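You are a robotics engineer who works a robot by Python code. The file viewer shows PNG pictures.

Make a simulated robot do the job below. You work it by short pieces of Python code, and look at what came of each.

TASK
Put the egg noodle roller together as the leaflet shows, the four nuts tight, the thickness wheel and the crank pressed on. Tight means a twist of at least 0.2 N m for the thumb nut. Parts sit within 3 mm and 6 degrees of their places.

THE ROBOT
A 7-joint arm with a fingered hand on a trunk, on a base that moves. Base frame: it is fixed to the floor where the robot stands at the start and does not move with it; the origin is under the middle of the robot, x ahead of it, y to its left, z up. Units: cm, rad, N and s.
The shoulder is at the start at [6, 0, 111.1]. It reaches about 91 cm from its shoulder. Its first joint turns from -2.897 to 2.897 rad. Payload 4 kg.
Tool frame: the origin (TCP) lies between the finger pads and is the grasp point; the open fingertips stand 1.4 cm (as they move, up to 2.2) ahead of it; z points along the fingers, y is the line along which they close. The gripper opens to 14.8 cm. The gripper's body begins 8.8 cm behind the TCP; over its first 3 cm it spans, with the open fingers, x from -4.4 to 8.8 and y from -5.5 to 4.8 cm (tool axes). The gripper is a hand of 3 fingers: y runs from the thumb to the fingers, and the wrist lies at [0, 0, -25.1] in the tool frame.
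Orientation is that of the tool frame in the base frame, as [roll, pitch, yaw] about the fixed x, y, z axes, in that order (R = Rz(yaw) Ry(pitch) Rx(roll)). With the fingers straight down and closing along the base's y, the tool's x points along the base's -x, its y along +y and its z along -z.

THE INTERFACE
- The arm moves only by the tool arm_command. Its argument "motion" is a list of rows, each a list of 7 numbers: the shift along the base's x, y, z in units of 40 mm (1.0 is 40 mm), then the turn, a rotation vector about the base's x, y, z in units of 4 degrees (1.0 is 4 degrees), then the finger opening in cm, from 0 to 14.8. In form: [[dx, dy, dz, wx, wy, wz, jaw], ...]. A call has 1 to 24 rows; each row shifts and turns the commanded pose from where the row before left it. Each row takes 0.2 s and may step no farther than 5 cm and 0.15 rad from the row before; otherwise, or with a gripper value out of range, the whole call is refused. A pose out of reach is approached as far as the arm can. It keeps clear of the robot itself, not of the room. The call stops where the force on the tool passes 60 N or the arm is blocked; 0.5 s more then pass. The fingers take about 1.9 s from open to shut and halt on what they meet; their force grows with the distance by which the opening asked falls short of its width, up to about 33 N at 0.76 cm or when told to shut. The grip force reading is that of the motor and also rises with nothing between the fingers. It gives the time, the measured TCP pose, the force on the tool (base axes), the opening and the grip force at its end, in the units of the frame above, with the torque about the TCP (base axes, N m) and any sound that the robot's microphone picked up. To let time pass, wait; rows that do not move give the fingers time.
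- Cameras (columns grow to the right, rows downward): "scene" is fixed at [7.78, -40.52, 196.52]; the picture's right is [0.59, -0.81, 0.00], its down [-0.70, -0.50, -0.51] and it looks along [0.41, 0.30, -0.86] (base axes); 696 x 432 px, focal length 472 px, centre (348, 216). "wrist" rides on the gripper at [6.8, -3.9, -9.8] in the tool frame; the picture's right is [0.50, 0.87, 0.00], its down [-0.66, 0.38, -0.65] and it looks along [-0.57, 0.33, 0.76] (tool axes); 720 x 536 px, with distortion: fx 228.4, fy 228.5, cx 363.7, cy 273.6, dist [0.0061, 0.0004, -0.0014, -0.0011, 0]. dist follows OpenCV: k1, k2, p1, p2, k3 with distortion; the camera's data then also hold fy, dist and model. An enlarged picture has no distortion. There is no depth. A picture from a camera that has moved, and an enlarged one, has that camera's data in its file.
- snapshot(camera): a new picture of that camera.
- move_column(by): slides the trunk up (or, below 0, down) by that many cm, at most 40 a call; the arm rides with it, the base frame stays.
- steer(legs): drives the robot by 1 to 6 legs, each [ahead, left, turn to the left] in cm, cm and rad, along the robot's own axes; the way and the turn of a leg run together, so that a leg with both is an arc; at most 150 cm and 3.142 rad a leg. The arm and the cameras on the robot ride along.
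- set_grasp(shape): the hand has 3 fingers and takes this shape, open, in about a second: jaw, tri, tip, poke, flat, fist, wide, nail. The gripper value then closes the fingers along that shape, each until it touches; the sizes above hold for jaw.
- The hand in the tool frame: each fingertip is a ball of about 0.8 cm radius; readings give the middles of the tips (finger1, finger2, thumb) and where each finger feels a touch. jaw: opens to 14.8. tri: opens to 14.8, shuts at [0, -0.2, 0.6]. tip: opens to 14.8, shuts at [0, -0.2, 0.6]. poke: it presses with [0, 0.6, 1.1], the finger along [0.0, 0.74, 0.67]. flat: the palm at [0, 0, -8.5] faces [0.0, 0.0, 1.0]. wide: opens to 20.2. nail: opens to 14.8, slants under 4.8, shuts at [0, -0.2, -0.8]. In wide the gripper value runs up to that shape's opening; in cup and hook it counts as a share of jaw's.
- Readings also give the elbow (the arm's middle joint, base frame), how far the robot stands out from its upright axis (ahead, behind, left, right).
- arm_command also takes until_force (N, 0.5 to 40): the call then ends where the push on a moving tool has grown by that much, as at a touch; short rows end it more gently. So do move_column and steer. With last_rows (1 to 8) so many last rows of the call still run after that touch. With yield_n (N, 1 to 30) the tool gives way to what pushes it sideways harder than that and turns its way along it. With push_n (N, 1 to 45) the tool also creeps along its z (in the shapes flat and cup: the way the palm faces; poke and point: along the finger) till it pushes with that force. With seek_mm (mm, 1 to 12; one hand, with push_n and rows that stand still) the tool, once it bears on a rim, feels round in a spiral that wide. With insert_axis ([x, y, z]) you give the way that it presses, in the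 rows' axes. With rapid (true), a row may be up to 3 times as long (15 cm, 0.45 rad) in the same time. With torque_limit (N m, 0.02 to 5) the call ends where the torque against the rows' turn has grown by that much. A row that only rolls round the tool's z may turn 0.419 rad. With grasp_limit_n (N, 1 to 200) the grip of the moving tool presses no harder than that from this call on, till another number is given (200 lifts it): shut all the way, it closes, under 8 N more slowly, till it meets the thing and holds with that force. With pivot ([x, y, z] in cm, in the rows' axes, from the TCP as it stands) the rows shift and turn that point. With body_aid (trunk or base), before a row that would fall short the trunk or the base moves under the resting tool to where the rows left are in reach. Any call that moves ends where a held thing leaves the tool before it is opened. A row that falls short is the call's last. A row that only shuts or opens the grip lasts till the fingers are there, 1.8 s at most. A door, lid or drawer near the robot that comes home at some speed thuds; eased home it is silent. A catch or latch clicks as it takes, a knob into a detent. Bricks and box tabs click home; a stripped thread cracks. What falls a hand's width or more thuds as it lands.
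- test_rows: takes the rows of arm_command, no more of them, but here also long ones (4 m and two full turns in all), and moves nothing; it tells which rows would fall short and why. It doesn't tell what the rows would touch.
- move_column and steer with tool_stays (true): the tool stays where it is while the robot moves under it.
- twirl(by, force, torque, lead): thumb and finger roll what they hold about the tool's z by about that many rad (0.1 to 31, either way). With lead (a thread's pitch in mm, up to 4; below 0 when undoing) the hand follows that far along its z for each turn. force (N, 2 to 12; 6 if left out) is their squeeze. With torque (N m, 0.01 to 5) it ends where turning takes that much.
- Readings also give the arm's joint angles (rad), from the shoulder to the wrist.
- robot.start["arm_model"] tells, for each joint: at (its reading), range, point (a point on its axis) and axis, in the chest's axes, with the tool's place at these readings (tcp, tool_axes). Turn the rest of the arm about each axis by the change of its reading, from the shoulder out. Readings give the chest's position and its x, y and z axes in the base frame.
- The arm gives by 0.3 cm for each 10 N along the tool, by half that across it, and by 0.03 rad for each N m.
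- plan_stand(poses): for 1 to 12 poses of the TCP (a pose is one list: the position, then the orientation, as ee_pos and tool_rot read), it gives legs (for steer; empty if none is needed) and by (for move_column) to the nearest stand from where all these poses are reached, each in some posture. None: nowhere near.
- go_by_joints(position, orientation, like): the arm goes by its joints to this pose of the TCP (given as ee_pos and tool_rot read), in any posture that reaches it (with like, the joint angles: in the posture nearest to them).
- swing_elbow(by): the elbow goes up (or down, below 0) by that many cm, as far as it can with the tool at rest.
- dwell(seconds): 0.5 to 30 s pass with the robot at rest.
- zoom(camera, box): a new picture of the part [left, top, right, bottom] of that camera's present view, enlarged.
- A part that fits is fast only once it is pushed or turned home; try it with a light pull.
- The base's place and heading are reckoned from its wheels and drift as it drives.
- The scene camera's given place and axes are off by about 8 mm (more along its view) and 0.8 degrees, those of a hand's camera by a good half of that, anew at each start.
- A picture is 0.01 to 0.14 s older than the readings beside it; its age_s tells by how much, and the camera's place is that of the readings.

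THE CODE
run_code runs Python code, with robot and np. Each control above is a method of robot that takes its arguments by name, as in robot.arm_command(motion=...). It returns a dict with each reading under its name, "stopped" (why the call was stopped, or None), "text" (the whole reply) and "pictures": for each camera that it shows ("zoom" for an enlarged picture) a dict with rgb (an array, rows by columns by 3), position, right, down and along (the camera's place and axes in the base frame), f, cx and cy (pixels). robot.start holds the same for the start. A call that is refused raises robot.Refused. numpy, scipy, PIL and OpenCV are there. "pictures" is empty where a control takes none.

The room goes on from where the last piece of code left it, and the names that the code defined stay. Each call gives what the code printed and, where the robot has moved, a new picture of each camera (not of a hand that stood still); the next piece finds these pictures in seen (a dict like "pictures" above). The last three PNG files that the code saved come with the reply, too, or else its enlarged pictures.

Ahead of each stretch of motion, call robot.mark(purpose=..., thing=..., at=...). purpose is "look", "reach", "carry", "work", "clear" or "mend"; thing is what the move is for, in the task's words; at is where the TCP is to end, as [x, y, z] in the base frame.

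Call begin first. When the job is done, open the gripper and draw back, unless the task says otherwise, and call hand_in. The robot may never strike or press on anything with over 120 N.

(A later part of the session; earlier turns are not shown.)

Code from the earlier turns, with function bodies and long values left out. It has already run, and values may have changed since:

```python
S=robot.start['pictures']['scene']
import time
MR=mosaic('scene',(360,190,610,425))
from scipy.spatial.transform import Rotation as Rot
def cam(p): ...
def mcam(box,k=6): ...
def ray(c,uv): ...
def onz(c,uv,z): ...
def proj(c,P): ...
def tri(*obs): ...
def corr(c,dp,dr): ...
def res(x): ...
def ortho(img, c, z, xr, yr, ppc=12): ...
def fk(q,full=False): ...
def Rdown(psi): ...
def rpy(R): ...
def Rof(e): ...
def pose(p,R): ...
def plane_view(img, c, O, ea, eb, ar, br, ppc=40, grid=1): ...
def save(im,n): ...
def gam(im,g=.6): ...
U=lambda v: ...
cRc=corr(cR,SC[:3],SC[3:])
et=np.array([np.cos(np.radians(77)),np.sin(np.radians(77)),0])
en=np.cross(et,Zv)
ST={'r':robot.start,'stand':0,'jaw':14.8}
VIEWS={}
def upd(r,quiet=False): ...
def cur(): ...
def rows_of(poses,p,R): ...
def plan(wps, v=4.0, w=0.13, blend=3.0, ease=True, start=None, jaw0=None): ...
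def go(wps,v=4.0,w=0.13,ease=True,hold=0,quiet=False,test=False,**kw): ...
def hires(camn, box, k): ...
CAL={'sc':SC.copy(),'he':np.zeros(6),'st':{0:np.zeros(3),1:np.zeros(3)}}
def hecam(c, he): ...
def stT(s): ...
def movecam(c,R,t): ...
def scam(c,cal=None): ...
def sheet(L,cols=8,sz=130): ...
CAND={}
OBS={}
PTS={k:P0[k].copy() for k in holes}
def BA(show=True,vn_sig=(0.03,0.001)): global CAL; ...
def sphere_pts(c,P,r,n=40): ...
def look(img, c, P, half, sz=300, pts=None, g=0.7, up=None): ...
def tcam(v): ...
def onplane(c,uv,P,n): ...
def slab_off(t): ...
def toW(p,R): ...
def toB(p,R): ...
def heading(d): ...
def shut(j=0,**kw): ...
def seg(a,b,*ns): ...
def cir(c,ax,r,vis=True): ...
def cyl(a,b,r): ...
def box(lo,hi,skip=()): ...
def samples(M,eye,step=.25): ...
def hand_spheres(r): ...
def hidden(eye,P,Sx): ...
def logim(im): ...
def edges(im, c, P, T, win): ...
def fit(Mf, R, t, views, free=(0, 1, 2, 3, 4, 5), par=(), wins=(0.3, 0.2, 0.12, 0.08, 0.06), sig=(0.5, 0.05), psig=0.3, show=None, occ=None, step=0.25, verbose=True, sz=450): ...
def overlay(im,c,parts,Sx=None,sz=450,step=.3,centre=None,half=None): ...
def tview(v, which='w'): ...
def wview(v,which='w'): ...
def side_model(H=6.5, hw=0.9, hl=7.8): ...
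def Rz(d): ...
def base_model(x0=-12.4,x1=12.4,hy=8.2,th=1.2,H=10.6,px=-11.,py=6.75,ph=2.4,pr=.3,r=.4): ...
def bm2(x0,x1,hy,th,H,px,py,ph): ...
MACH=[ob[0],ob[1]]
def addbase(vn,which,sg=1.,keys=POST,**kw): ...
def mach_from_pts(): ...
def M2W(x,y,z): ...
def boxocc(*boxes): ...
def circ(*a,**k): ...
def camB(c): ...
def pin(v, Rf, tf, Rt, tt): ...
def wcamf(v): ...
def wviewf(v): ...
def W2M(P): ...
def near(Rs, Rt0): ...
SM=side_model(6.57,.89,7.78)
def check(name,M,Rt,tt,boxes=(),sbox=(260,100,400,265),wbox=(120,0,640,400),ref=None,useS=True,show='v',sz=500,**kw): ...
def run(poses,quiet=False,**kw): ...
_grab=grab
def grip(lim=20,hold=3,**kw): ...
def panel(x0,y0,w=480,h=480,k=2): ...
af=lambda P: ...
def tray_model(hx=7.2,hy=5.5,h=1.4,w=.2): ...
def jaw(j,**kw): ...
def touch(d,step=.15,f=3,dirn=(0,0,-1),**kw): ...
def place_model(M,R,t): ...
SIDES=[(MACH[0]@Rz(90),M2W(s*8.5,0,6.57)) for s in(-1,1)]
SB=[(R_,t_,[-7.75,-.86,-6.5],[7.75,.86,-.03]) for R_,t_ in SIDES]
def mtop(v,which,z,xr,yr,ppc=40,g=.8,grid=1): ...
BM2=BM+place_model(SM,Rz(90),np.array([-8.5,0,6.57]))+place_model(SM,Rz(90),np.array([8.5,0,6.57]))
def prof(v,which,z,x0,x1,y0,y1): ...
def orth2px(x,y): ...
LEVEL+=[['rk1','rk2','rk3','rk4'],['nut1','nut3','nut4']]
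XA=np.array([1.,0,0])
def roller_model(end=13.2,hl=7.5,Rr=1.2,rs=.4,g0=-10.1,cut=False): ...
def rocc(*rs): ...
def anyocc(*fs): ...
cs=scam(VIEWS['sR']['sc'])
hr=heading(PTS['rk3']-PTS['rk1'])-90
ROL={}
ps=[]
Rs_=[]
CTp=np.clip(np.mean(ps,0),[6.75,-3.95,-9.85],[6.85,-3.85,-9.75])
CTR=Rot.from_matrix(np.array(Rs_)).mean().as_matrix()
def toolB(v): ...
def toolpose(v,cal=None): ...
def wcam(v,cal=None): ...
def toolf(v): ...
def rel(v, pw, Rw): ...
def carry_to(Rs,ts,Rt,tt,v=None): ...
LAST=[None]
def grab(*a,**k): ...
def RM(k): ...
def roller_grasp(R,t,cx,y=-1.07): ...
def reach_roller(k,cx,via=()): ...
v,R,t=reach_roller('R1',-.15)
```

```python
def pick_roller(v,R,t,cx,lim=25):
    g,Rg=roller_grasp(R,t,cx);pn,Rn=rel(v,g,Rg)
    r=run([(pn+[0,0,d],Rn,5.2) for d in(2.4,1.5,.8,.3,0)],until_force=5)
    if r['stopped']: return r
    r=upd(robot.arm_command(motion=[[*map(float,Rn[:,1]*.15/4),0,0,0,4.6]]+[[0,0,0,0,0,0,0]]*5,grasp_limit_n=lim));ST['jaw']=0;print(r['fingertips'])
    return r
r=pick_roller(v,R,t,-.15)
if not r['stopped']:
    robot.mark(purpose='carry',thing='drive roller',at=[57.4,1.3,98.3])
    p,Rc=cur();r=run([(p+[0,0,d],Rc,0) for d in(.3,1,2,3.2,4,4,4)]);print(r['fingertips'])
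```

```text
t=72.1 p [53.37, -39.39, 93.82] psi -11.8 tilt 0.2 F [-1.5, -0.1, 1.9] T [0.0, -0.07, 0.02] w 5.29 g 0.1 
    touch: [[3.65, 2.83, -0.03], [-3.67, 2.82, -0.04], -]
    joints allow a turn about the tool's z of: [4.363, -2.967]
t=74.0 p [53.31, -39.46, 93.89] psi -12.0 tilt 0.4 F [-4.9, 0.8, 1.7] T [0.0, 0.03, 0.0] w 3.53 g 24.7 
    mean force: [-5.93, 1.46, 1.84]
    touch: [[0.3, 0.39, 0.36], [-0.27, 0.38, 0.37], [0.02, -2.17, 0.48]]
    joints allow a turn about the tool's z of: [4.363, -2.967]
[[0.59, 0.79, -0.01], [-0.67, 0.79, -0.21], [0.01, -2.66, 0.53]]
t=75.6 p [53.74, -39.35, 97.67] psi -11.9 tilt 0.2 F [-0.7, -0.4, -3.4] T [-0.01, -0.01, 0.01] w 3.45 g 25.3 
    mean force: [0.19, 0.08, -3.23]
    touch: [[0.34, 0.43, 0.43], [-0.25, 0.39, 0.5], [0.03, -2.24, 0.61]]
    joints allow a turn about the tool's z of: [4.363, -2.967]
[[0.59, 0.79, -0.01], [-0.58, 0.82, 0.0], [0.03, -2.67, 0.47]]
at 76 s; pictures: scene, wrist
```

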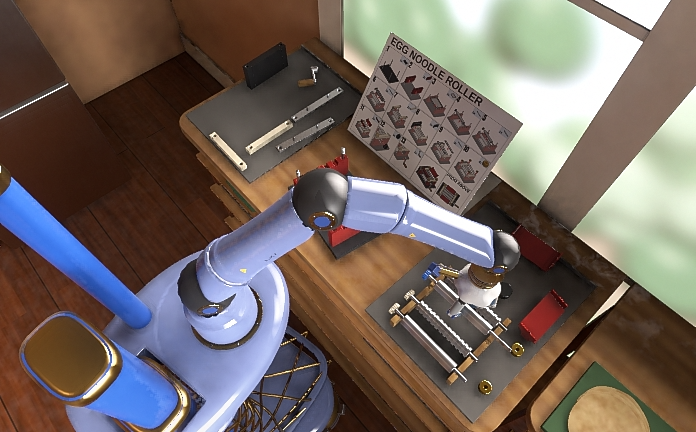

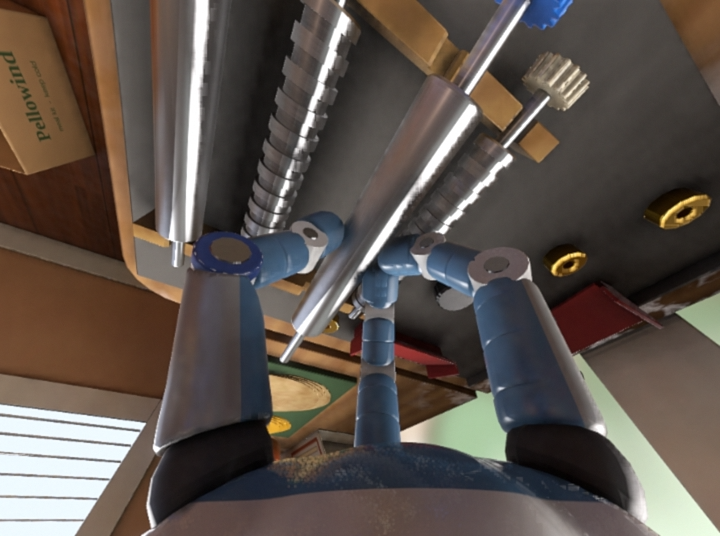

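```python
def inhand(name,M,R0,t0,occf=None,wbox=(200,0,600,400),**kw):
    v=grab(name,wbox=wbox,wk=3);p,R=toolpose(v)
    Rw,tw=fit(M,R@R0,p+R@t0,[wview(v)],occ=occf(R@R0,p+R@t0) if occf else None,step=.15,**kw)
    return R.T@Rw,R.T@(tw-p)
def tool_for(Ri,ti,Rt,tt):
    # world tool pose that puts a part held at (Ri,ti) at (Rt,tt)
    R=Rt@Ri.T;return tt-R@ti,R
def axis_only(R,Rref):
    # same x axis as R, rolled as Rref
    x=R[:,0];y=U(Rref[:,1]-x*(Rref[:,1]@x));return np.stack([x,y,np.cross(x,y)],1)
Ri0=np.diag([-1,1,-1.])
Ri,ti=inhand('R1i',RM('R1'),Ri0,np.array([-.15,-.92,.5]),lambda R,t:rocc((R,t)),show='v')
Ri=axis_only(Ri,Ri0);print(ti,Ri[:,0])
pw,Rw=tool_for(Ri,ti,MACH[0],M2W(0,-4.1,8.5));pb,Rb=toB(pw,Rw);p,R=cur()
r=go([([p[0]+.3,p[1]+2,102],R),([54.5,-26,107],None),(pb+[-.5,-4,6],Rb),(pb+[0,0,3.5],Rb),(pb,Rb)],v=3.5)
PLACED=[]
def check_roller(name,k,Ri,ti,sz=600):
    v=grab(name,wbox=(120,0,720,420),wk=3,sbox=(280,130,410,265));p,R=toolpose(v);R0_,t0_=R@Ri,p+R@ti
    oc=anyocc(boxocc(*SB,(MACH[0],MACH[1],[-7.3,-5.6,0],[7.3,5.6,1.4])),rocc((R0_,t0_),*PLACED))
    Rf,tf=fit(BM2,MACH[0],MACH[1],[wview(v)],step=.2,occ=oc,free=(0,1,2,5),wins=(.5,.3,.2,.12,.08,.06));pin(v,Rf,tf,*MACH)
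    p,R=toolf(v);R0_,t0_=R@Ri,p+R@ti
    oc=anyocc(boxocc(*SB),rocc((R0_,t0_),*PLACED))
    Rw,tw=fit(RM(k),R0_,t0_,[wviewf(v)],occ=oc,step=.15,wins=(.15,.1,.07,.05));Rw=axis_only(Rw,R0_)
    for s in(-8.5,8.5):print('shaft at',W2M(tw+Rw[:,0]*s))
    print('centre',W2M(tw))
    vs=wview(v,'s')
    save(np.hstack([overlay(v['wi'],wcamf(v),[(RM(k),Rw,tw)]+[(SM,*s) for s in SIDES],wview(v)[2],sz),overlay(vs[0],vs[1],[(RM(k),Rw,tw)]+[(SM,*s) for s in SIDES],vs[2],sz)]),'v')
    return v,Rw,tw
v,Rw,tw=check_roller('R1p','R1',Ri,ti)
```

```text
fit: n 291 inl 0.94 t [ 52.59 -39.62  97.06] dt [ 0.07  0.05 -0.1 ] drot [-1.72  0.51  0.53] par [] sd [0.01, 0.01, 0.03, 1.88, 8.93, 0.17]
[-0.09 -0.86  0.6 ] [-1.    0.01 -0.03]
t=79.4 p [56.9, 1.88, 100.82] psi -21.8 tilt 1.7 F [0.2, 0.3, -3.2] T [-0.03, 0.01, 0.0] w 3.44 g 24.9 
    touch: [[0.54, 0.31, 0.66], [-0.58, 0.29, 0.6], [0.02, -2.21, 0.59]]
    joints allow a turn about the tool's z of: [2.793, -3.316]
fit: n 374 inl 0.87 t [59.89  0.09 91.75] dt [-0.09 -0.03  0.13] drot [ 0.    0.   -0.29] par [] sd [0.01, 0.01, 0.02, 0.05]
fit: n 305 inl 0.95 t [ 55.98   1.73 100.06] dt [-0.03  0.02 -0.05] drot [ 0.08 -0.   -0.07] par [] sd [0.01, 0.01, 0.03, 3.12, 8.02, 0.09]
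shaft at [-8.55 -4.33  8.44]
shaft at [ 8.45 -4.31  8.46]
centre [-0.05 -4.32  8.45]
at 79 s; pictures: scene, wrist, v.png
```

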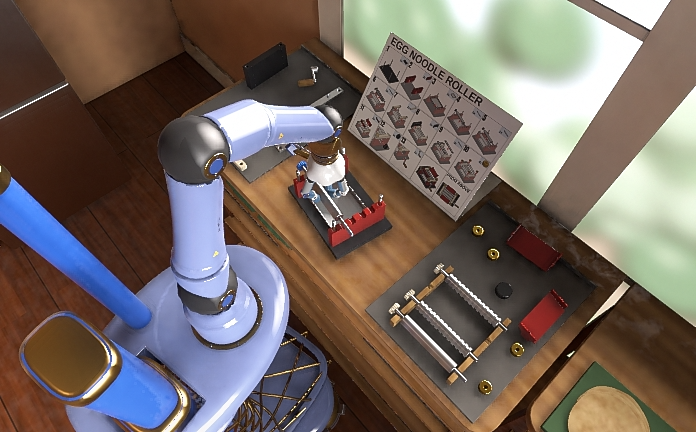

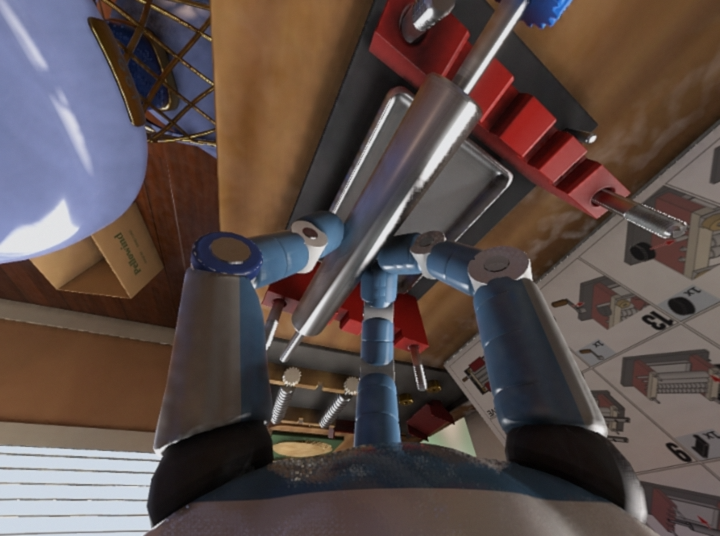

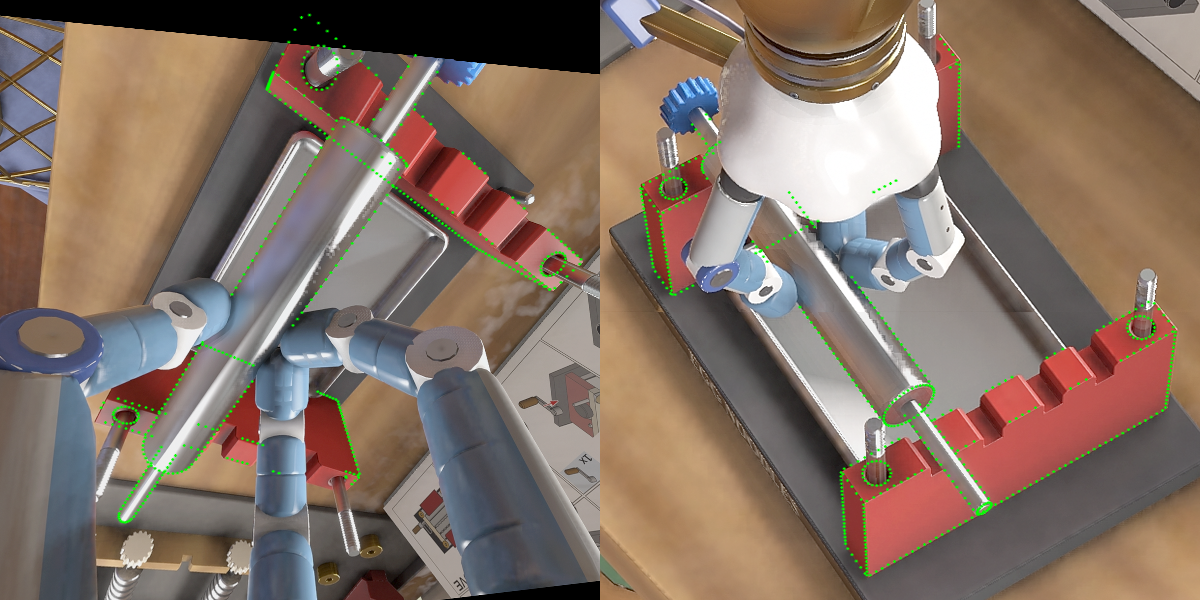

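```python
def seat_roller(v,Rw,tw,y,f=4,x=0.):
    Rt=axis_only(MACH[0],Rw);pn,Rn=carry_to(Rw,tw,Rt,M2W(x,y,8.1),v)
    mid=plan([(pn,Rn)],v=.4,w=.02,ease=False)[0]
    r=run(mid+[(pn-[0,0,d],Rn,0) for d in np.cumsum([.15,.2,.25,.3,.3,.3,.3,.25,.2,.2])],until_force=f)
    print('axis now at about',8.1-(pn[2]-r['ee_pos'][2]));return r
r=seat_roller(v,Rw,tw,-4.1)
```

```text
t=82.2 p [57.12, 1.5, 98.61] psi -21.8 tilt 1.7 F [0.5, -0.4, -2.0] T [-0.01, -0.02, 0.02] w 3.48 g 25.1 STOP: stopped in row 11: the force on the tool changed by as much as was asked; the commanded pose now lies on the row's line, as far along as the tool got
    touch: [[0.56, 0.39, 0.83], [-0.51, 0.24, 0.6], [-0.02, -2.2, 0.52]]
    joints allow a turn about the tool's z of: [2.793, -3.491]
axis now at about 6.239224488617088
at 82 s; pictures: scene, wrist
```

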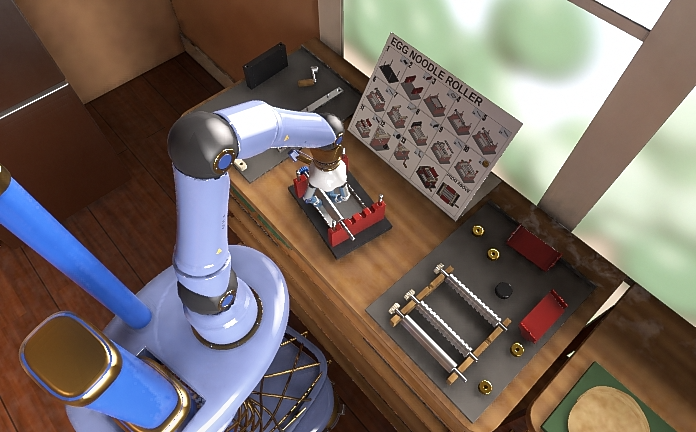

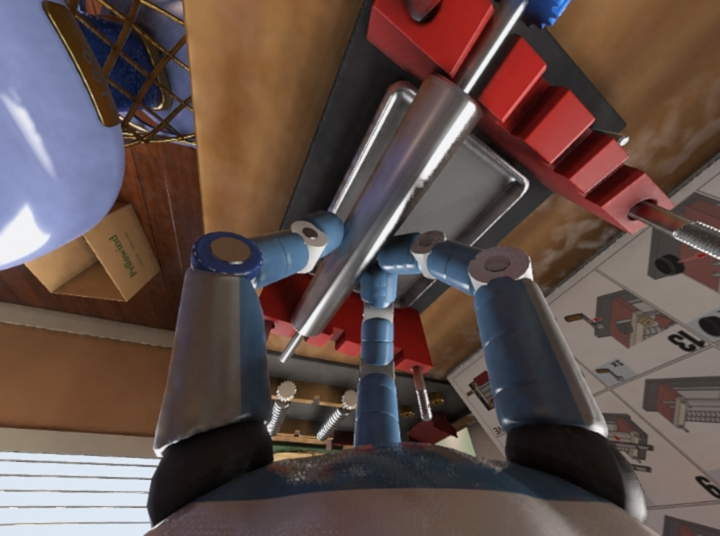

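```python
FIX=v['fix'];PLACED.append((MACH[0],M2W(0,-4.1,6.12)));del ROL['R1']
def roller_grasp(R,t,cx,y=-.93):
    Rg=Rdown(heading(R[:,0])+90);return t+R[:,0]*cx-Rg[:,1]*y+[0,0,.5],Rg
def pick_roller(v,R,t,cx,lim=25):
    g,Rg=roller_grasp(R,t,cx);pn,Rn=rel(v,g,Rg)
    r=run([(pn+[0,0,d],Rn,5.05) for d in(2.4,1.5,.8,.3,0)],until_force=5)
    if r['stopped']: return r
    return grip(lim,4)
robot.mark(purpose='clear',thing='drive roller',at=[57,1.5,105])
jaw(5.3);p,R=cur()
v,R_,t_=reach_roller('R2',-.35,via=[(p+[0,0,4],R),(p+[-1,-3,7.5],None),([47,-22,105],None)])
cs=scam(VIEWS['sR']['sc']);c0=scam(dict(cam(S),cx=347.5,cy=215.5))
px=lambda u:(340+u[0]/6-.5,25+u[1]/6-.5)
BL,BR=onz(c0,px((45,630)),90.3),onz(c0,px((697,1177)),90.3);e=U(BR-BL)
TL,TR=onplane(c0,px((306,41)),BL,e),onplane(c0,px((1101,593)),BR,e);print(BL,BR,TL,TR,[W2M(x) for x in(BL,BR,TL,TR)])
```

```text
t=86.7 p [43.73, -37.17, 96.77] psi -11.7 tilt 0.0 F [0.2, 0.2, -0.1] T [-0.02, 0.06, 0.0] w 5.21 g 0.1 
    joints allow a turn about the tool's z of: [4.712, -2.967]
fit: n 295 inl 0.93 t [ 42.42 -37.68  93.3 ] dt [ 0.08 -0.12  0.17] drot [ 0.    0.   -0.09] par [] sd [0.01, 0.01, 0.04, 0.06]
[[3.07, 1.66, 0.67], [-2.96, 1.61, 0.64], [-0.03, -3.42, 0.56]]
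[83.43 14.39 90.3 ] [ 75.06 -26.88  90.3 ] [ 98.23  11.39 116.56] [ 89.85 -29.88 116.34] [array([-21.81,  16.66,  -1.31]), array([19.68, 23.85, -1.31]), array([-24.39,  31.54,  24.95]), array([17.1 , 38.71, 24.73])]
at 87 s; pictures: scene, wrist, v.png
```

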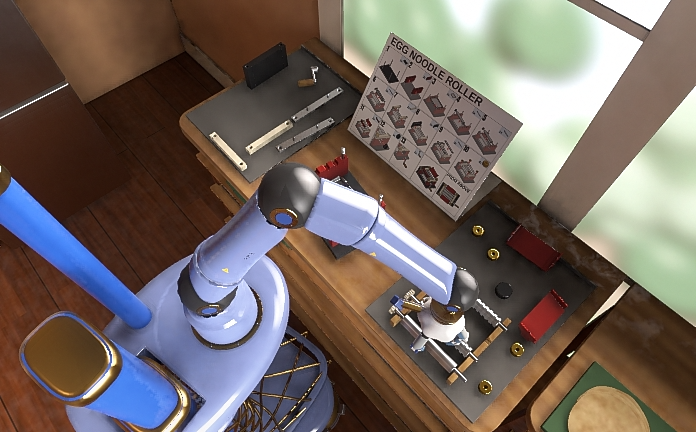

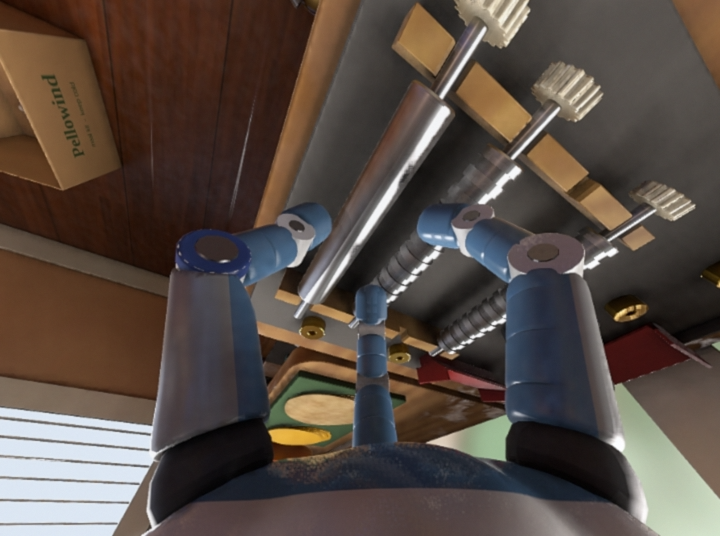

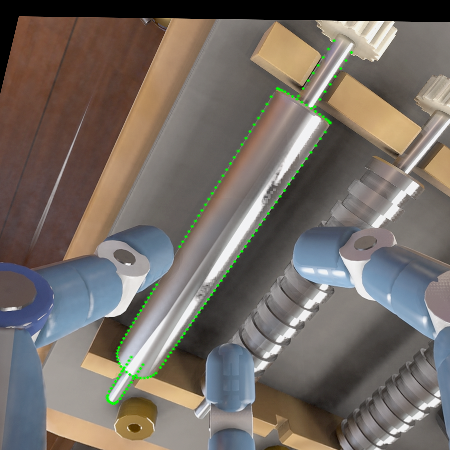

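```python
def lift_roller(k,cx,y):
    robot.mark(purpose='carry',thing={'R2':'second roller'}.get(k,'cutter'),at=toB(M2W(0,y+.7,6.5),np.eye(3))[0].tolist())
    p,Rc=cur();r=run([(p+[0,0,d],Rc,0) for d in(.3,1,2,3.2,4)]);print(r['fingertips'])
    Ri,ti=inhand(k+'i',RM(k),Ri0,np.array([cx,-.9,.55]),lambda R,t:rocc((R,t)),show='v')
    Ri=axis_only(Ri,Ri0);print(ti,Ri[:,0]);return Ri,ti
def roller_path(Ri,ti,y,tilt):
    Rt=MACH[0]@Rot.from_euler('x',-tilt,degrees=True).as_matrix()
    pw,Rw=tool_for(Ri,ti,Rt,M2W(0,y,8.6));dR,dt=FIX;pb,Rb=toB(dR.T@(pw-dt),dR.T@Rw);p,R=cur()
    Rh=Rot.from_rotvec(Rot.from_matrix(Rb@R.T).as_rotvec()*.6).as_matrix()@R
    return [([p[0]+.3,p[1]+2,102],R),([(p[0]+pb[0])/2,-24,107.5],Rh),(pb+[-.5,-4,6.5],Rb),(pb+[0,0,3.5],Rb),(pb,Rb)]
r=pick_roller(v,R_,t_,-.5)
if not r['stopped']:
    Ri,ti=lift_roller('R2',-.5,-1.5)
    wps=roller_path(Ri,ti,-1.5,45);print(wps[-1][1][:,2]);go(wps+[(wps[-1][0]-[0,0,2.4],None)],test=True)
```

```text
t=88.3 p [43.64, -36.91, 93.76] psi -11.8 tilt 0.1 F [0.6, 0.5, -0.7] T [-0.01, -0.03, 0.01] w 5.02 g 0.1 
    joints allow a turn about the tool's z of: [4.712, -2.967]
t=90.8 p [43.68, -36.96, 93.75] psi -11.7 tilt 0.1 F [0.4, -1.4, -0.2] T [0.01, -0.04, -0.06] w 2.54 g 25.5 
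    mean force: [0.21, -0.25, 0.15]
    touch: [-, [-0.02, 0.32, 0.41], [-0.1, -2.4, 0.68]]
    joints allow a turn about the tool's z of: [4.712, -2.967]
tips [[0.79, 0.62, 0.12], [-0.27, 0.56, 0.38], [-0.01, -2.84, 0.6]]
t=92.3 p [43.67, -36.95, 97.87] psi -11.7 tilt 0.1 F [0.1, -1.2, -2.1] T [0.0, -0.05, -0.02] w 2.58 g 25.1 
    touch: [-, [-0.16, 0.34, 0.4], [0.0, -2.39, 0.6]]
    joints allow a turn about the tool's z of: [4.712, -2.967]
[[0.79, 0.62, 0.12], [-0.18, 0.62, 0.38], [-0.09, -2.85, 0.64]]
fit: n 235 inl 0.93 t [ 42.34 -37.58  97.19] dt [-0.08  0.03 -0.13] drot [-2.09  1.78  0.54] par [] sd [0.02, 0.01, 0.08, 2.55, 10.26, 0.19]
[-0.48 -0.98  0.68] [-1.    0.01 -0.04]
[-0.64  0.3  -0.71]
15 every row is in reach
fingertips at the last pose, as now bent (base frame): [[60.4, 1.7, 97.3], [59.9, 0.8, 97.1], [57.6, 2.0, 99.4]]
at 92 s; pictures: scene, wrist, v.png
```

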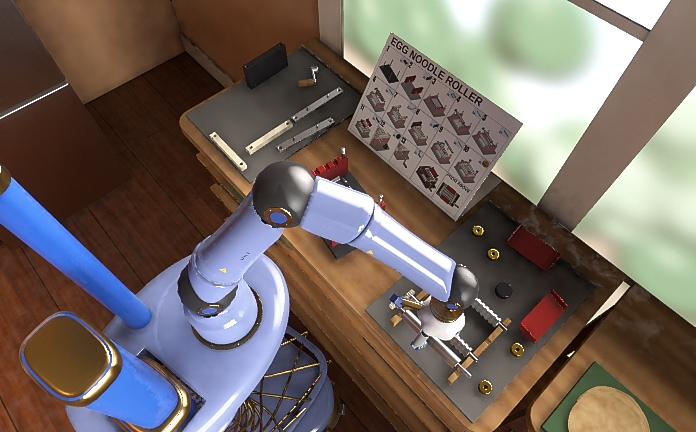

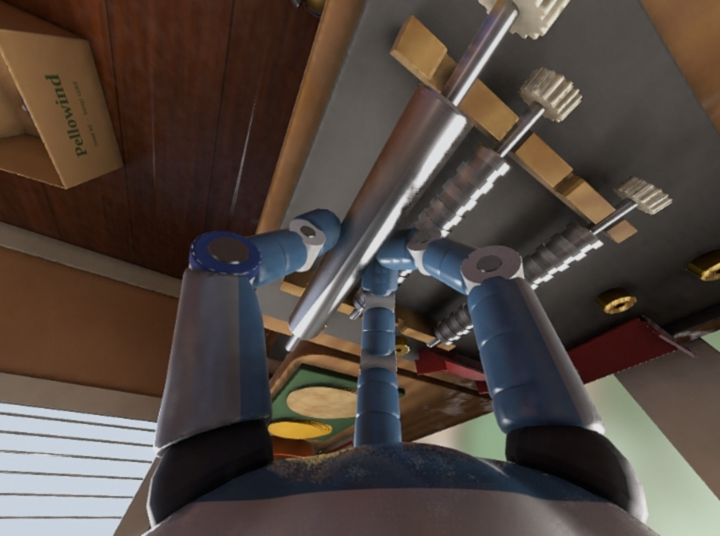

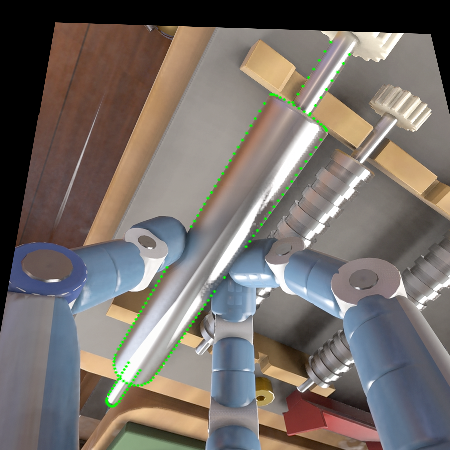

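```python
r=go(wps,v=3.2,w=.1);print(r['fingertips'],r['joint angles'])
v,Rw,tw=check_roller('R2p','R2',Ri,ti)
```

```text
t=96.2 p [59.91, 1.13, 100.12] psi -22.0 tilt 45.3 F [-0.2, -0.8, -3.5] T [-0.02, -0.03, 0.0] w 2.58 g 24.7 
    touch: [-, -, [-0.01, -2.31, 0.46]]
    joints allow a turn about the tool's z of: [3.316, -4.014]
[[0.79, 0.62, 0.12], [-0.18, 0.62, 0.38], [0.01, -2.84, 0.51]] [0.007, 0.81, -0.258, 1.344, 0.318, 1.798, 0.087]
fit: n 367 inl 0.91 t [60.01 -0.04 91.76] dt [ 0.02 -0.16  0.14] drot [0.   0.   0.07] par [] sd [0.01, 0.01, 0.01, 0.03]
fit: n 286 inl 0.94 t [ 58.62   0.84 100.25] dt [ 0.1  -0.05  0.09] drot [ 1.02 -0.29  0.46] par [] sd [0.02, 0.01, 0.03, 3.14, 8.17, 0.2]
shaft at [-8.68 -1.55  8.8 ]
shaft at [ 8.32 -1.52  8.48]
centre [-0.18 -1.54  8.64]
at 96 s; pictures: scene, wrist, v.png
```

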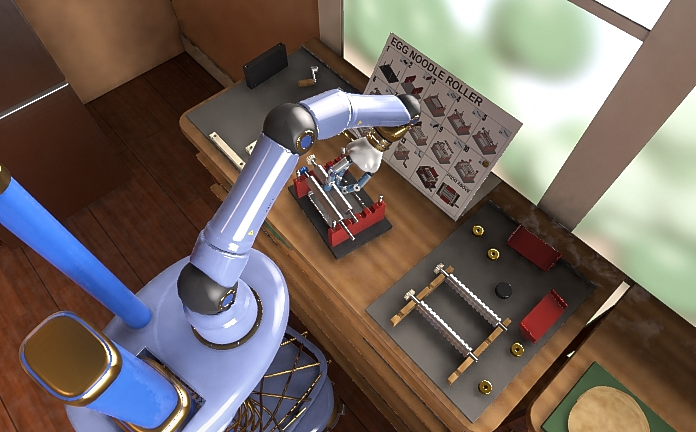

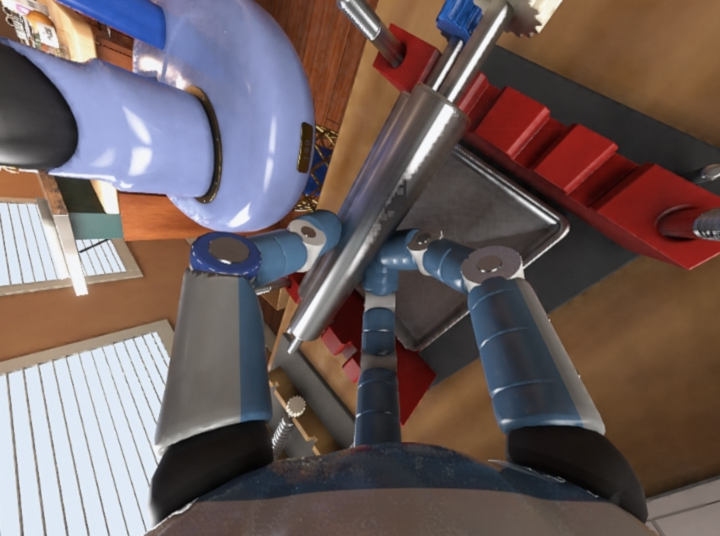

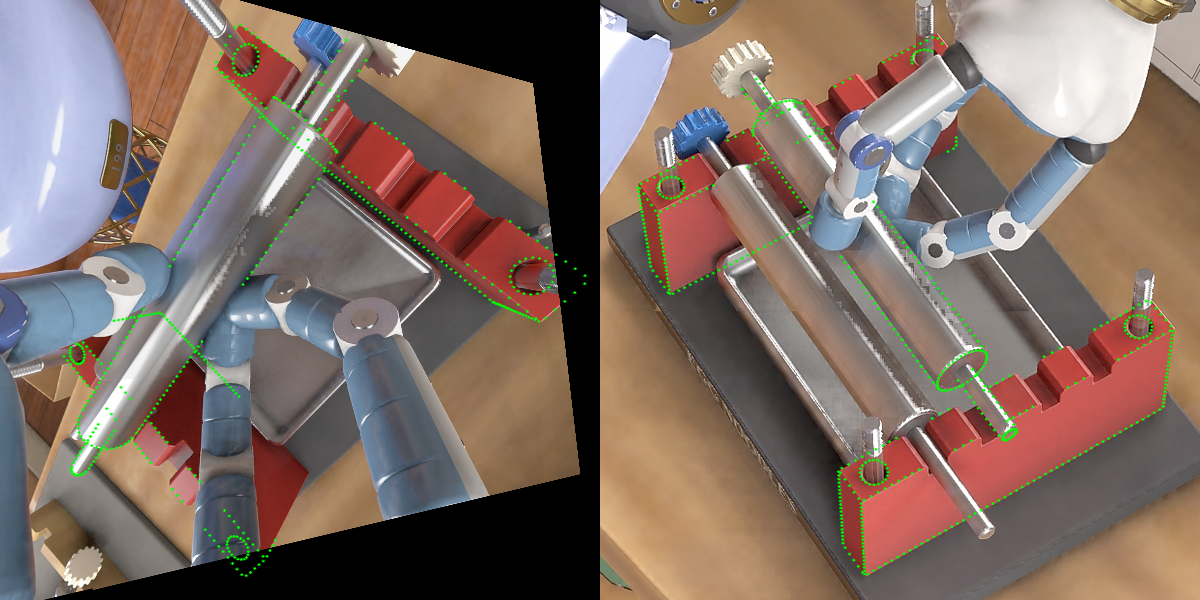

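```python
def both(v,k,Rw,tw):
    oc=anyocc(boxocc(*SB),rocc((Rw,tw),*PLACED))
    R2,t2=fit(RM(k),Rw,tw,[wviewf(v),wview(v,'s')],occ=oc,step=.15,wins=(.15,.1,.07,.05));R2=axis_only(R2,Rw)
    print([W2M(t2+R2[:,0]*s) for s in(-8.5,0,8.5)]);return R2,t2
Rw,tw=both(v,'R2',Rw,tw);FIX=v['fix']
r=seat_roller(v,Rw,tw,-1.48)
```

```text
fit: n 610 inl 0.93 t [ 58.66   0.82 100.34] dt [ 0.04 -0.02  0.08] drot [ 0.26 -0.1  -0.16] par [] sd [0.01, 0.01, 0.01, 0.68, 1.72, 0.07]
[array([-8.67, -1.48,  8.93]), array([-0.17, -1.49,  8.72]), array([ 8.32, -1.49,  8.52])]
t=98.9 p [59.76, 0.83, 97.8] psi -23.3 tilt 45.2 F [1.6, 0.2, -3.0] T [0.0, -0.01, 0.01] w 2.59 g 25.2 STOP: stopped in row 11: the force on the tool changed by as much as was asked; the commanded pose now lies on the row's line, as far along as the tool got
    touch: [-, -, [0.03, -2.35, 0.61]]
    joints allow a turn about the tool's z of: [3.316, -4.014]
axis now at about 6.412714406941367
at 99 s; pictures: scene, wrist
```

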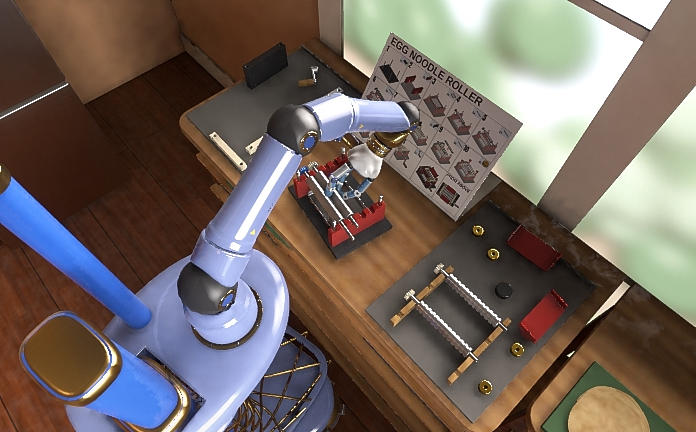

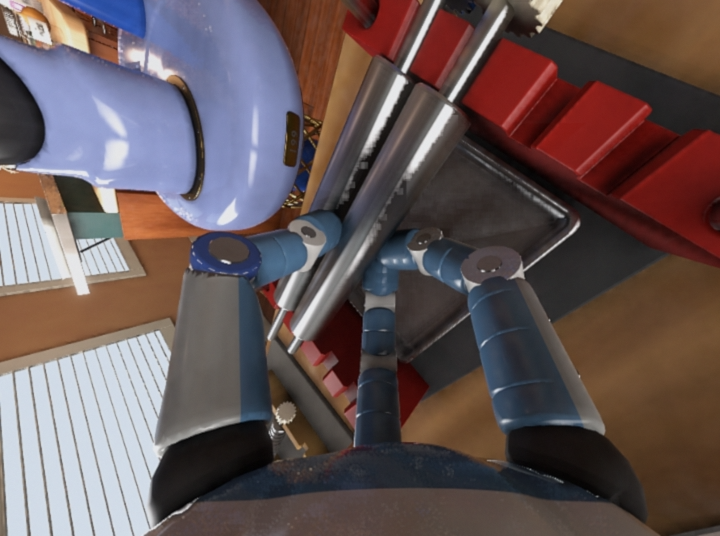

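```python
def leave_roller(k):
    robot.mark(purpose='clear',thing={'R2':'second roller'}.get(k,'cutter'),at=(cur()[0]+[3,-1,7]).tolist())
    jaw(5.0);p,R=cur();del ROL[k]
    Rv=Rdown(-15);Rh=Rot.from_rotvec(Rot.from_matrix(Rv@R.T).as_rotvec()*.35).as_matrix()@R
    return [(p-R[:,2]*3.5,R),(p-R[:,2]*3.5+[0,-2,6],Rh)]
via=leave_roller('R2');PLACED.append((MACH[0],M2W(0,-1.5,6.12)))
v,R_,t_=reach_roller('C1',-.6,via=via+[([53,-22,106],Rdown(-12))])
def scene_shot(sbox=(280,140,400,265),n='v2'):
    im,c=hires('scene',sbox,6);save(im,n);return im,scam(c)
im,c=scene_shot()
```

```text
t=103.9 p [48.48, -37.91, 96.78] psi -12.4 tilt 0.1 F [-1.6, 0.3, -0.2] T [-0.01, 0.02, 0.03] w 5.21 g 0.1 
    joints allow a turn about the tool's z of: [4.538, -2.967]
fit: n 158 inl 0.88 t [ 47.24 -38.66  93.27] dt [ 0.06 -0.07  0.14] drot [0.   0.   0.28] par [] sd [0.01, 0.01, 0.02, 0.08]
[[2.88, 1.67, 0.57], [-3.06, 1.65, 0.58], [0.11, -3.35, 0.54]]
at 104 s; pictures: scene, wrist, v.png, v2.png
```

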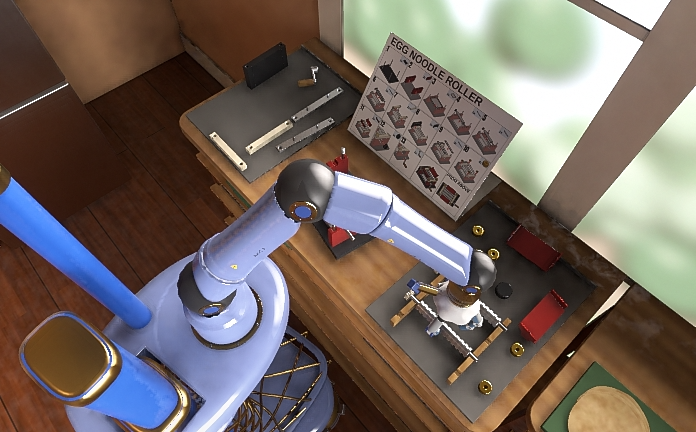

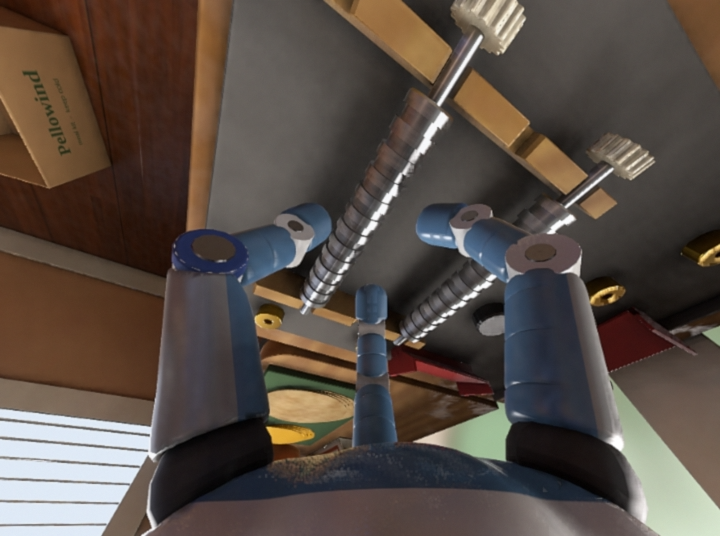

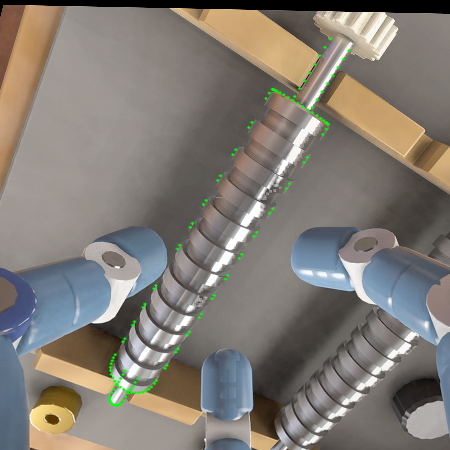

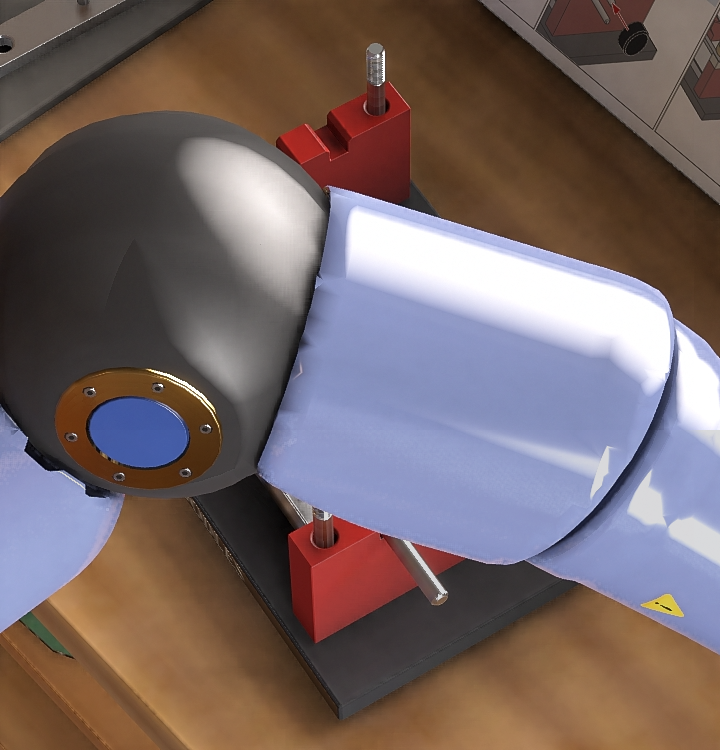

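```python
r=pick_roller(v,R_,t_,-.6)
if not r['stopped']:
    Ri,ti=lift_roller('C1',-.6,1.5)
    wps=roller_path(Ri,ti,1.5,42);go(wps+[(wps[-1][0]-[0,0,2.4],None)],test=True)
    if abs(Ri[2,0])<.1 and abs(ti[2]-.6)<.35:
        r=go(wps,v=3.2,w=.1);print(r['fingertips'],r['joint angles'])
        v,Rw,tw=check_roller('C1p','C1',Ri,ti);Rw,tw=both(v,'C1',Rw,tw)
```

```text
t=105.5 p [48.69, -37.8, 93.83] psi -11.2 tilt 0.1 F [0.0, 0.2, 0.5] T [-0.03, 0.01, 0.03] w 5.1 g 0.1 
    joints allow a turn about the tool's z of: [4.538, -2.967]
t=108.5 p [48.8, -37.91, 93.89] psi -11.1 tilt 0.2 F [1.7, -0.5, -0.4] T [0.01, -0.05, 0.01] w 2.61 g 24.9 
    mean force: [0.84, 0.06, 0.1]
    touch: [[0.08, 0.31, 0.41], -, [0.01, -2.39, 0.52]]
    joints allow a turn about the tool's z of: [4.538, -2.967]
tips [[0.37, 0.64, 0.38], [-0.74, 0.61, 0.24], [-0.01, -2.96, 0.49]]
t=110.7 p [48.72, -37.87, 97.8] psi -11.2 tilt 0.1 F [0.2, -0.3, -2.9] T [0.0, -0.03, 0.0] w 2.61 g 25.1 
    touch: [-, -, [0.05, -2.39, 0.49]]
    joints allow a turn about the tool's z of: [4.538, -2.967]
[[0.37, 0.64, 0.38], [-0.69, 0.51, 0.19], [-0.01, -2.96, 0.49]]
fit: n 116 inl 0.78 t [ 47.21 -38.63  97.52] dt [-0.27  0.    0.22] drot [ 1.7   0.25 -0.85] par [] sd [0.04, 0.02, 0.14, 1.96, 5.49, 0.38]
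[-0.65 -1.17  0.33] [-1.   -0.02  0.03]
14 every row is in reach
fingertips at the last pose, as now bent (base frame): [[62.9, 0.4, 96.8], [62.6, -0.6, 97.0], [60.3, 1.0, 99.1]]
t=114.7 p [62.6, 0.23, 99.84] psi -20.1 tilt 42.2 F [-0.2, -0.2, -2.1] T [-0.02, 0.0, 0.03] w 2.61 g 24.8 
    touch: [-, -, [0.08, -2.44, 0.5]]
    joints allow a turn about the tool's z of: [3.142, -3.84]
[[0.37, 0.64, 0.38], [-0.71, 0.63, 0.19], [-0.01, -2.96, 0.49]] [-0.061, 0.89, -0.358, 1.194, 0.318, 1.847, 0.038]
fit: n 295 inl 0.79 t [59.89 -0.1  91.76] dt [-0.1  -0.22  0.15] drot [0.   0.   0.06] par [] sd [0.01, 0.01, 0.01, 0.05]
fit: n 93 inl 0.85 t [61.22 -0.22 99.9 ] dt [-0.18  0.02 -0.38] drot [-2.42  0.51  1.1 ] par [] sd [0.04, 0.02, 0.1, 3.47, 8.93, 0.49]
shaft at [-8.62  1.1   7.87]
shaft at [8.36 1.43 8.71]
centre [-0.13  1.27  8.29]
fit: n 209 inl 0.90 t [61.16 -0.31 99.83] dt [-0.06 -0.09 -0.07] drot [-0.91 -2.28  0.16] par [] sd [0.02, 0.01, 0.03, 2.02, 5.51, 0.3]
[array([-8.52,  1.08,  7.79]), array([-0.03,  1.25,  8.22]), array([8.46, 1.42, 8.65])]
at 115 s; pictures: scene, wrist, v.png
```

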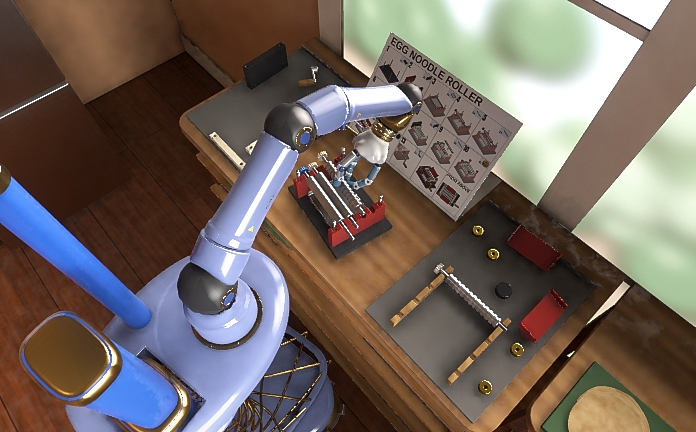

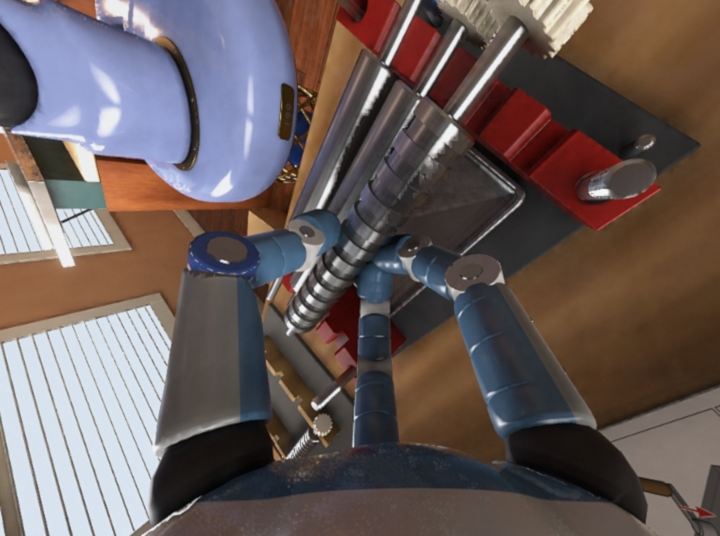

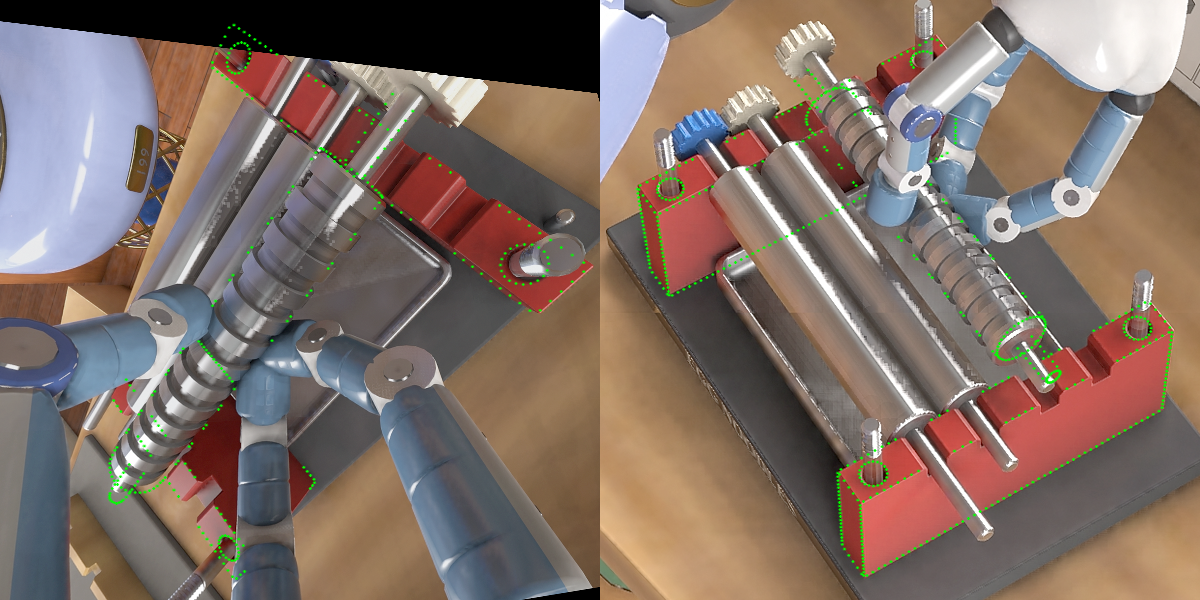

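```python
def score(M,R,t,views,occ=None,step=.2,win=.1):
    s=0
    for im,c,Sx in views:
        P,T=samples(M,R.T@(c['position']-t),step);Pw=P@R.T+t;tg,n,w,ppc=edges(im,c,Pw,T@R.T,win);w=w*~hidden(c['position'],Pw,Sx)
        if occ is not None:w=w*~occ(c['position'],Pw)
        e=((proj(c,Pw)-tg)*n).sum(1)/np.maximum(1.2,ppc*.02);s+=(w*np.exp(-e**2)).sum()
    return s
def mfit(M,R,t,views,occf=None,n=14,sp=(.2,.035),free=(0,1,2,3,4,5),seed=0,wins=(.3,.2,.12,.08,.06),**kw):
    rng=np.random.default_rng(seed);out=[]
    for i in range(n):
        d=np.zeros(6)
        if i: d[list(free)]=(rng.normal(size=6)*np.r_[[sp[0]]*3,[sp[1]]*3])[list(free)]
        R1=Rot.from_rotvec(d[3:]).as_matrix()@R;t1=t+d[:3]
        R1,t1=fit(M,R1,t1,views,occ=occf(R1,t1) if occf else None,free=free,verbose=False,wins=wins,**kw)
        out.append((score(M,R1,t1,views,occf(R1,t1) if occf else None),R1,t1))
    out.sort(key=lambda o:-o[0]);print('scores',[int(o[0]) for o in out[:8]],'spread of best 3',np.ptp([o[2] for o in out[:3]],axis=0));return out[0][1:]
def RM(k):
    M=roller_model(ROL[k]['end'],7.48,1.25,.38,cut=ROL[k]['cut'])
    if ROL[k]['cut']: M+=[cir([x+s*.3,0,0],XA,1.25,'near') for x in np.linspace(-7.2,7.2,13) for s in(-1,1)][1:-1]
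    return M
def both(v,k,Rw,tw,sz=600,n=12):
    vs=[wviewf(v),wview(v,'s')]
    R2,t2=mfit(RM(k),Rw,tw,vs,lambda R,t:anyocc(boxocc(*SB),rocc((R,t),*PLACED)),n=n,step=.3);R2=axis_only(R2,Rw)
    save(np.hstack([overlay(a,b,[(RM(k),R2,t2)],c,sz,.5) for a,b,c in vs]),'v')
    print([W2M(t2+R2[:,0]*s) for s in(-8.5,0,8.5)]);return R2,t2
t0=time.time()
Rw,tw=both(v,'C1',MACH[0]@Rot.from_euler('xy',[-42,2.5],degrees=True).as_matrix(),M2W(0,1.4,8.5));print(time.time()-t0)
```

```text
scores [967, 939, 926, 890, 680, 676, 615, 494] spread of best 3 [0. 0. 0.]
[array([-8.55,  1.59,  8.48]), array([-0.05,  1.36,  8.44]), array([8.45, 1.14, 8.4 ])]
5.1194541454315186
at 115 s; pictures: v.png
```

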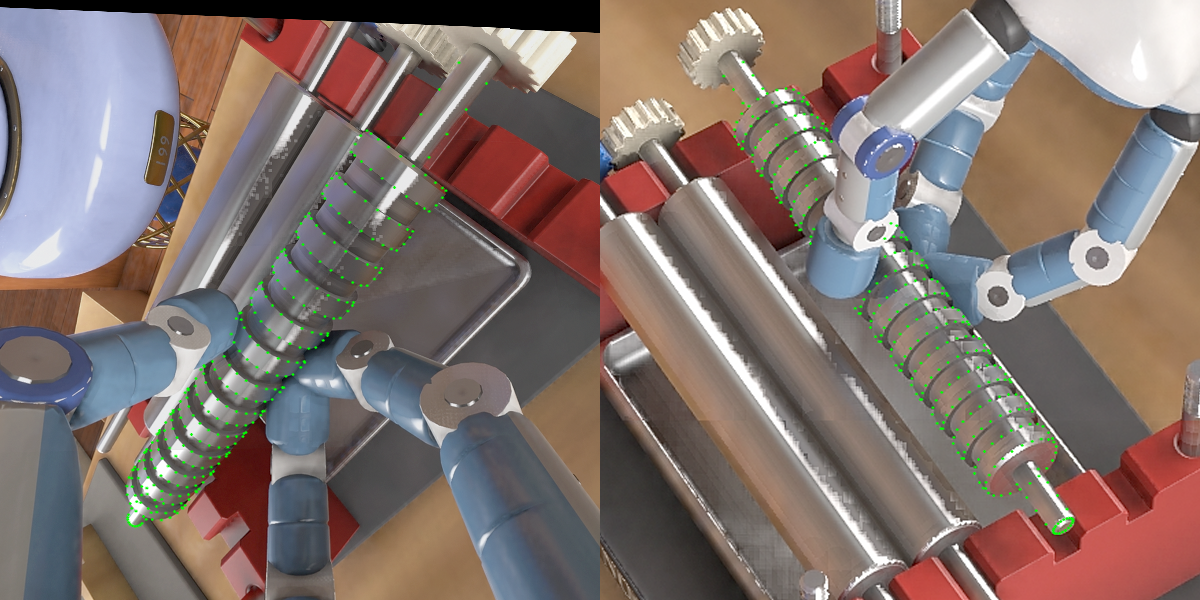

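```python
FIX=v['fix']
r=seat_roller(v,Rw,tw,1.52)
im,c=scene_shot((290,150,400,260),'v')
```

```text
t=117.6 p [62.81, 0.13, 97.51] psi -18.3 tilt 42.1 F [0.4, -0.4, -0.9] T [-0.01, 0.04, 0.02] w 2.61 g 24.9 STOP: stopped in row 12: the force on the tool changed by as much as was asked; the commanded pose now lies on the row's line, as far along as the tool got
    touch: [-, -, [0.0, -2.46, 0.58]]
    joints allow a turn about the tool's z of: [3.316, -3.84]
axis now at about 6.113941236378244
at 118 s; pictures: scene, wrist, v.png
```

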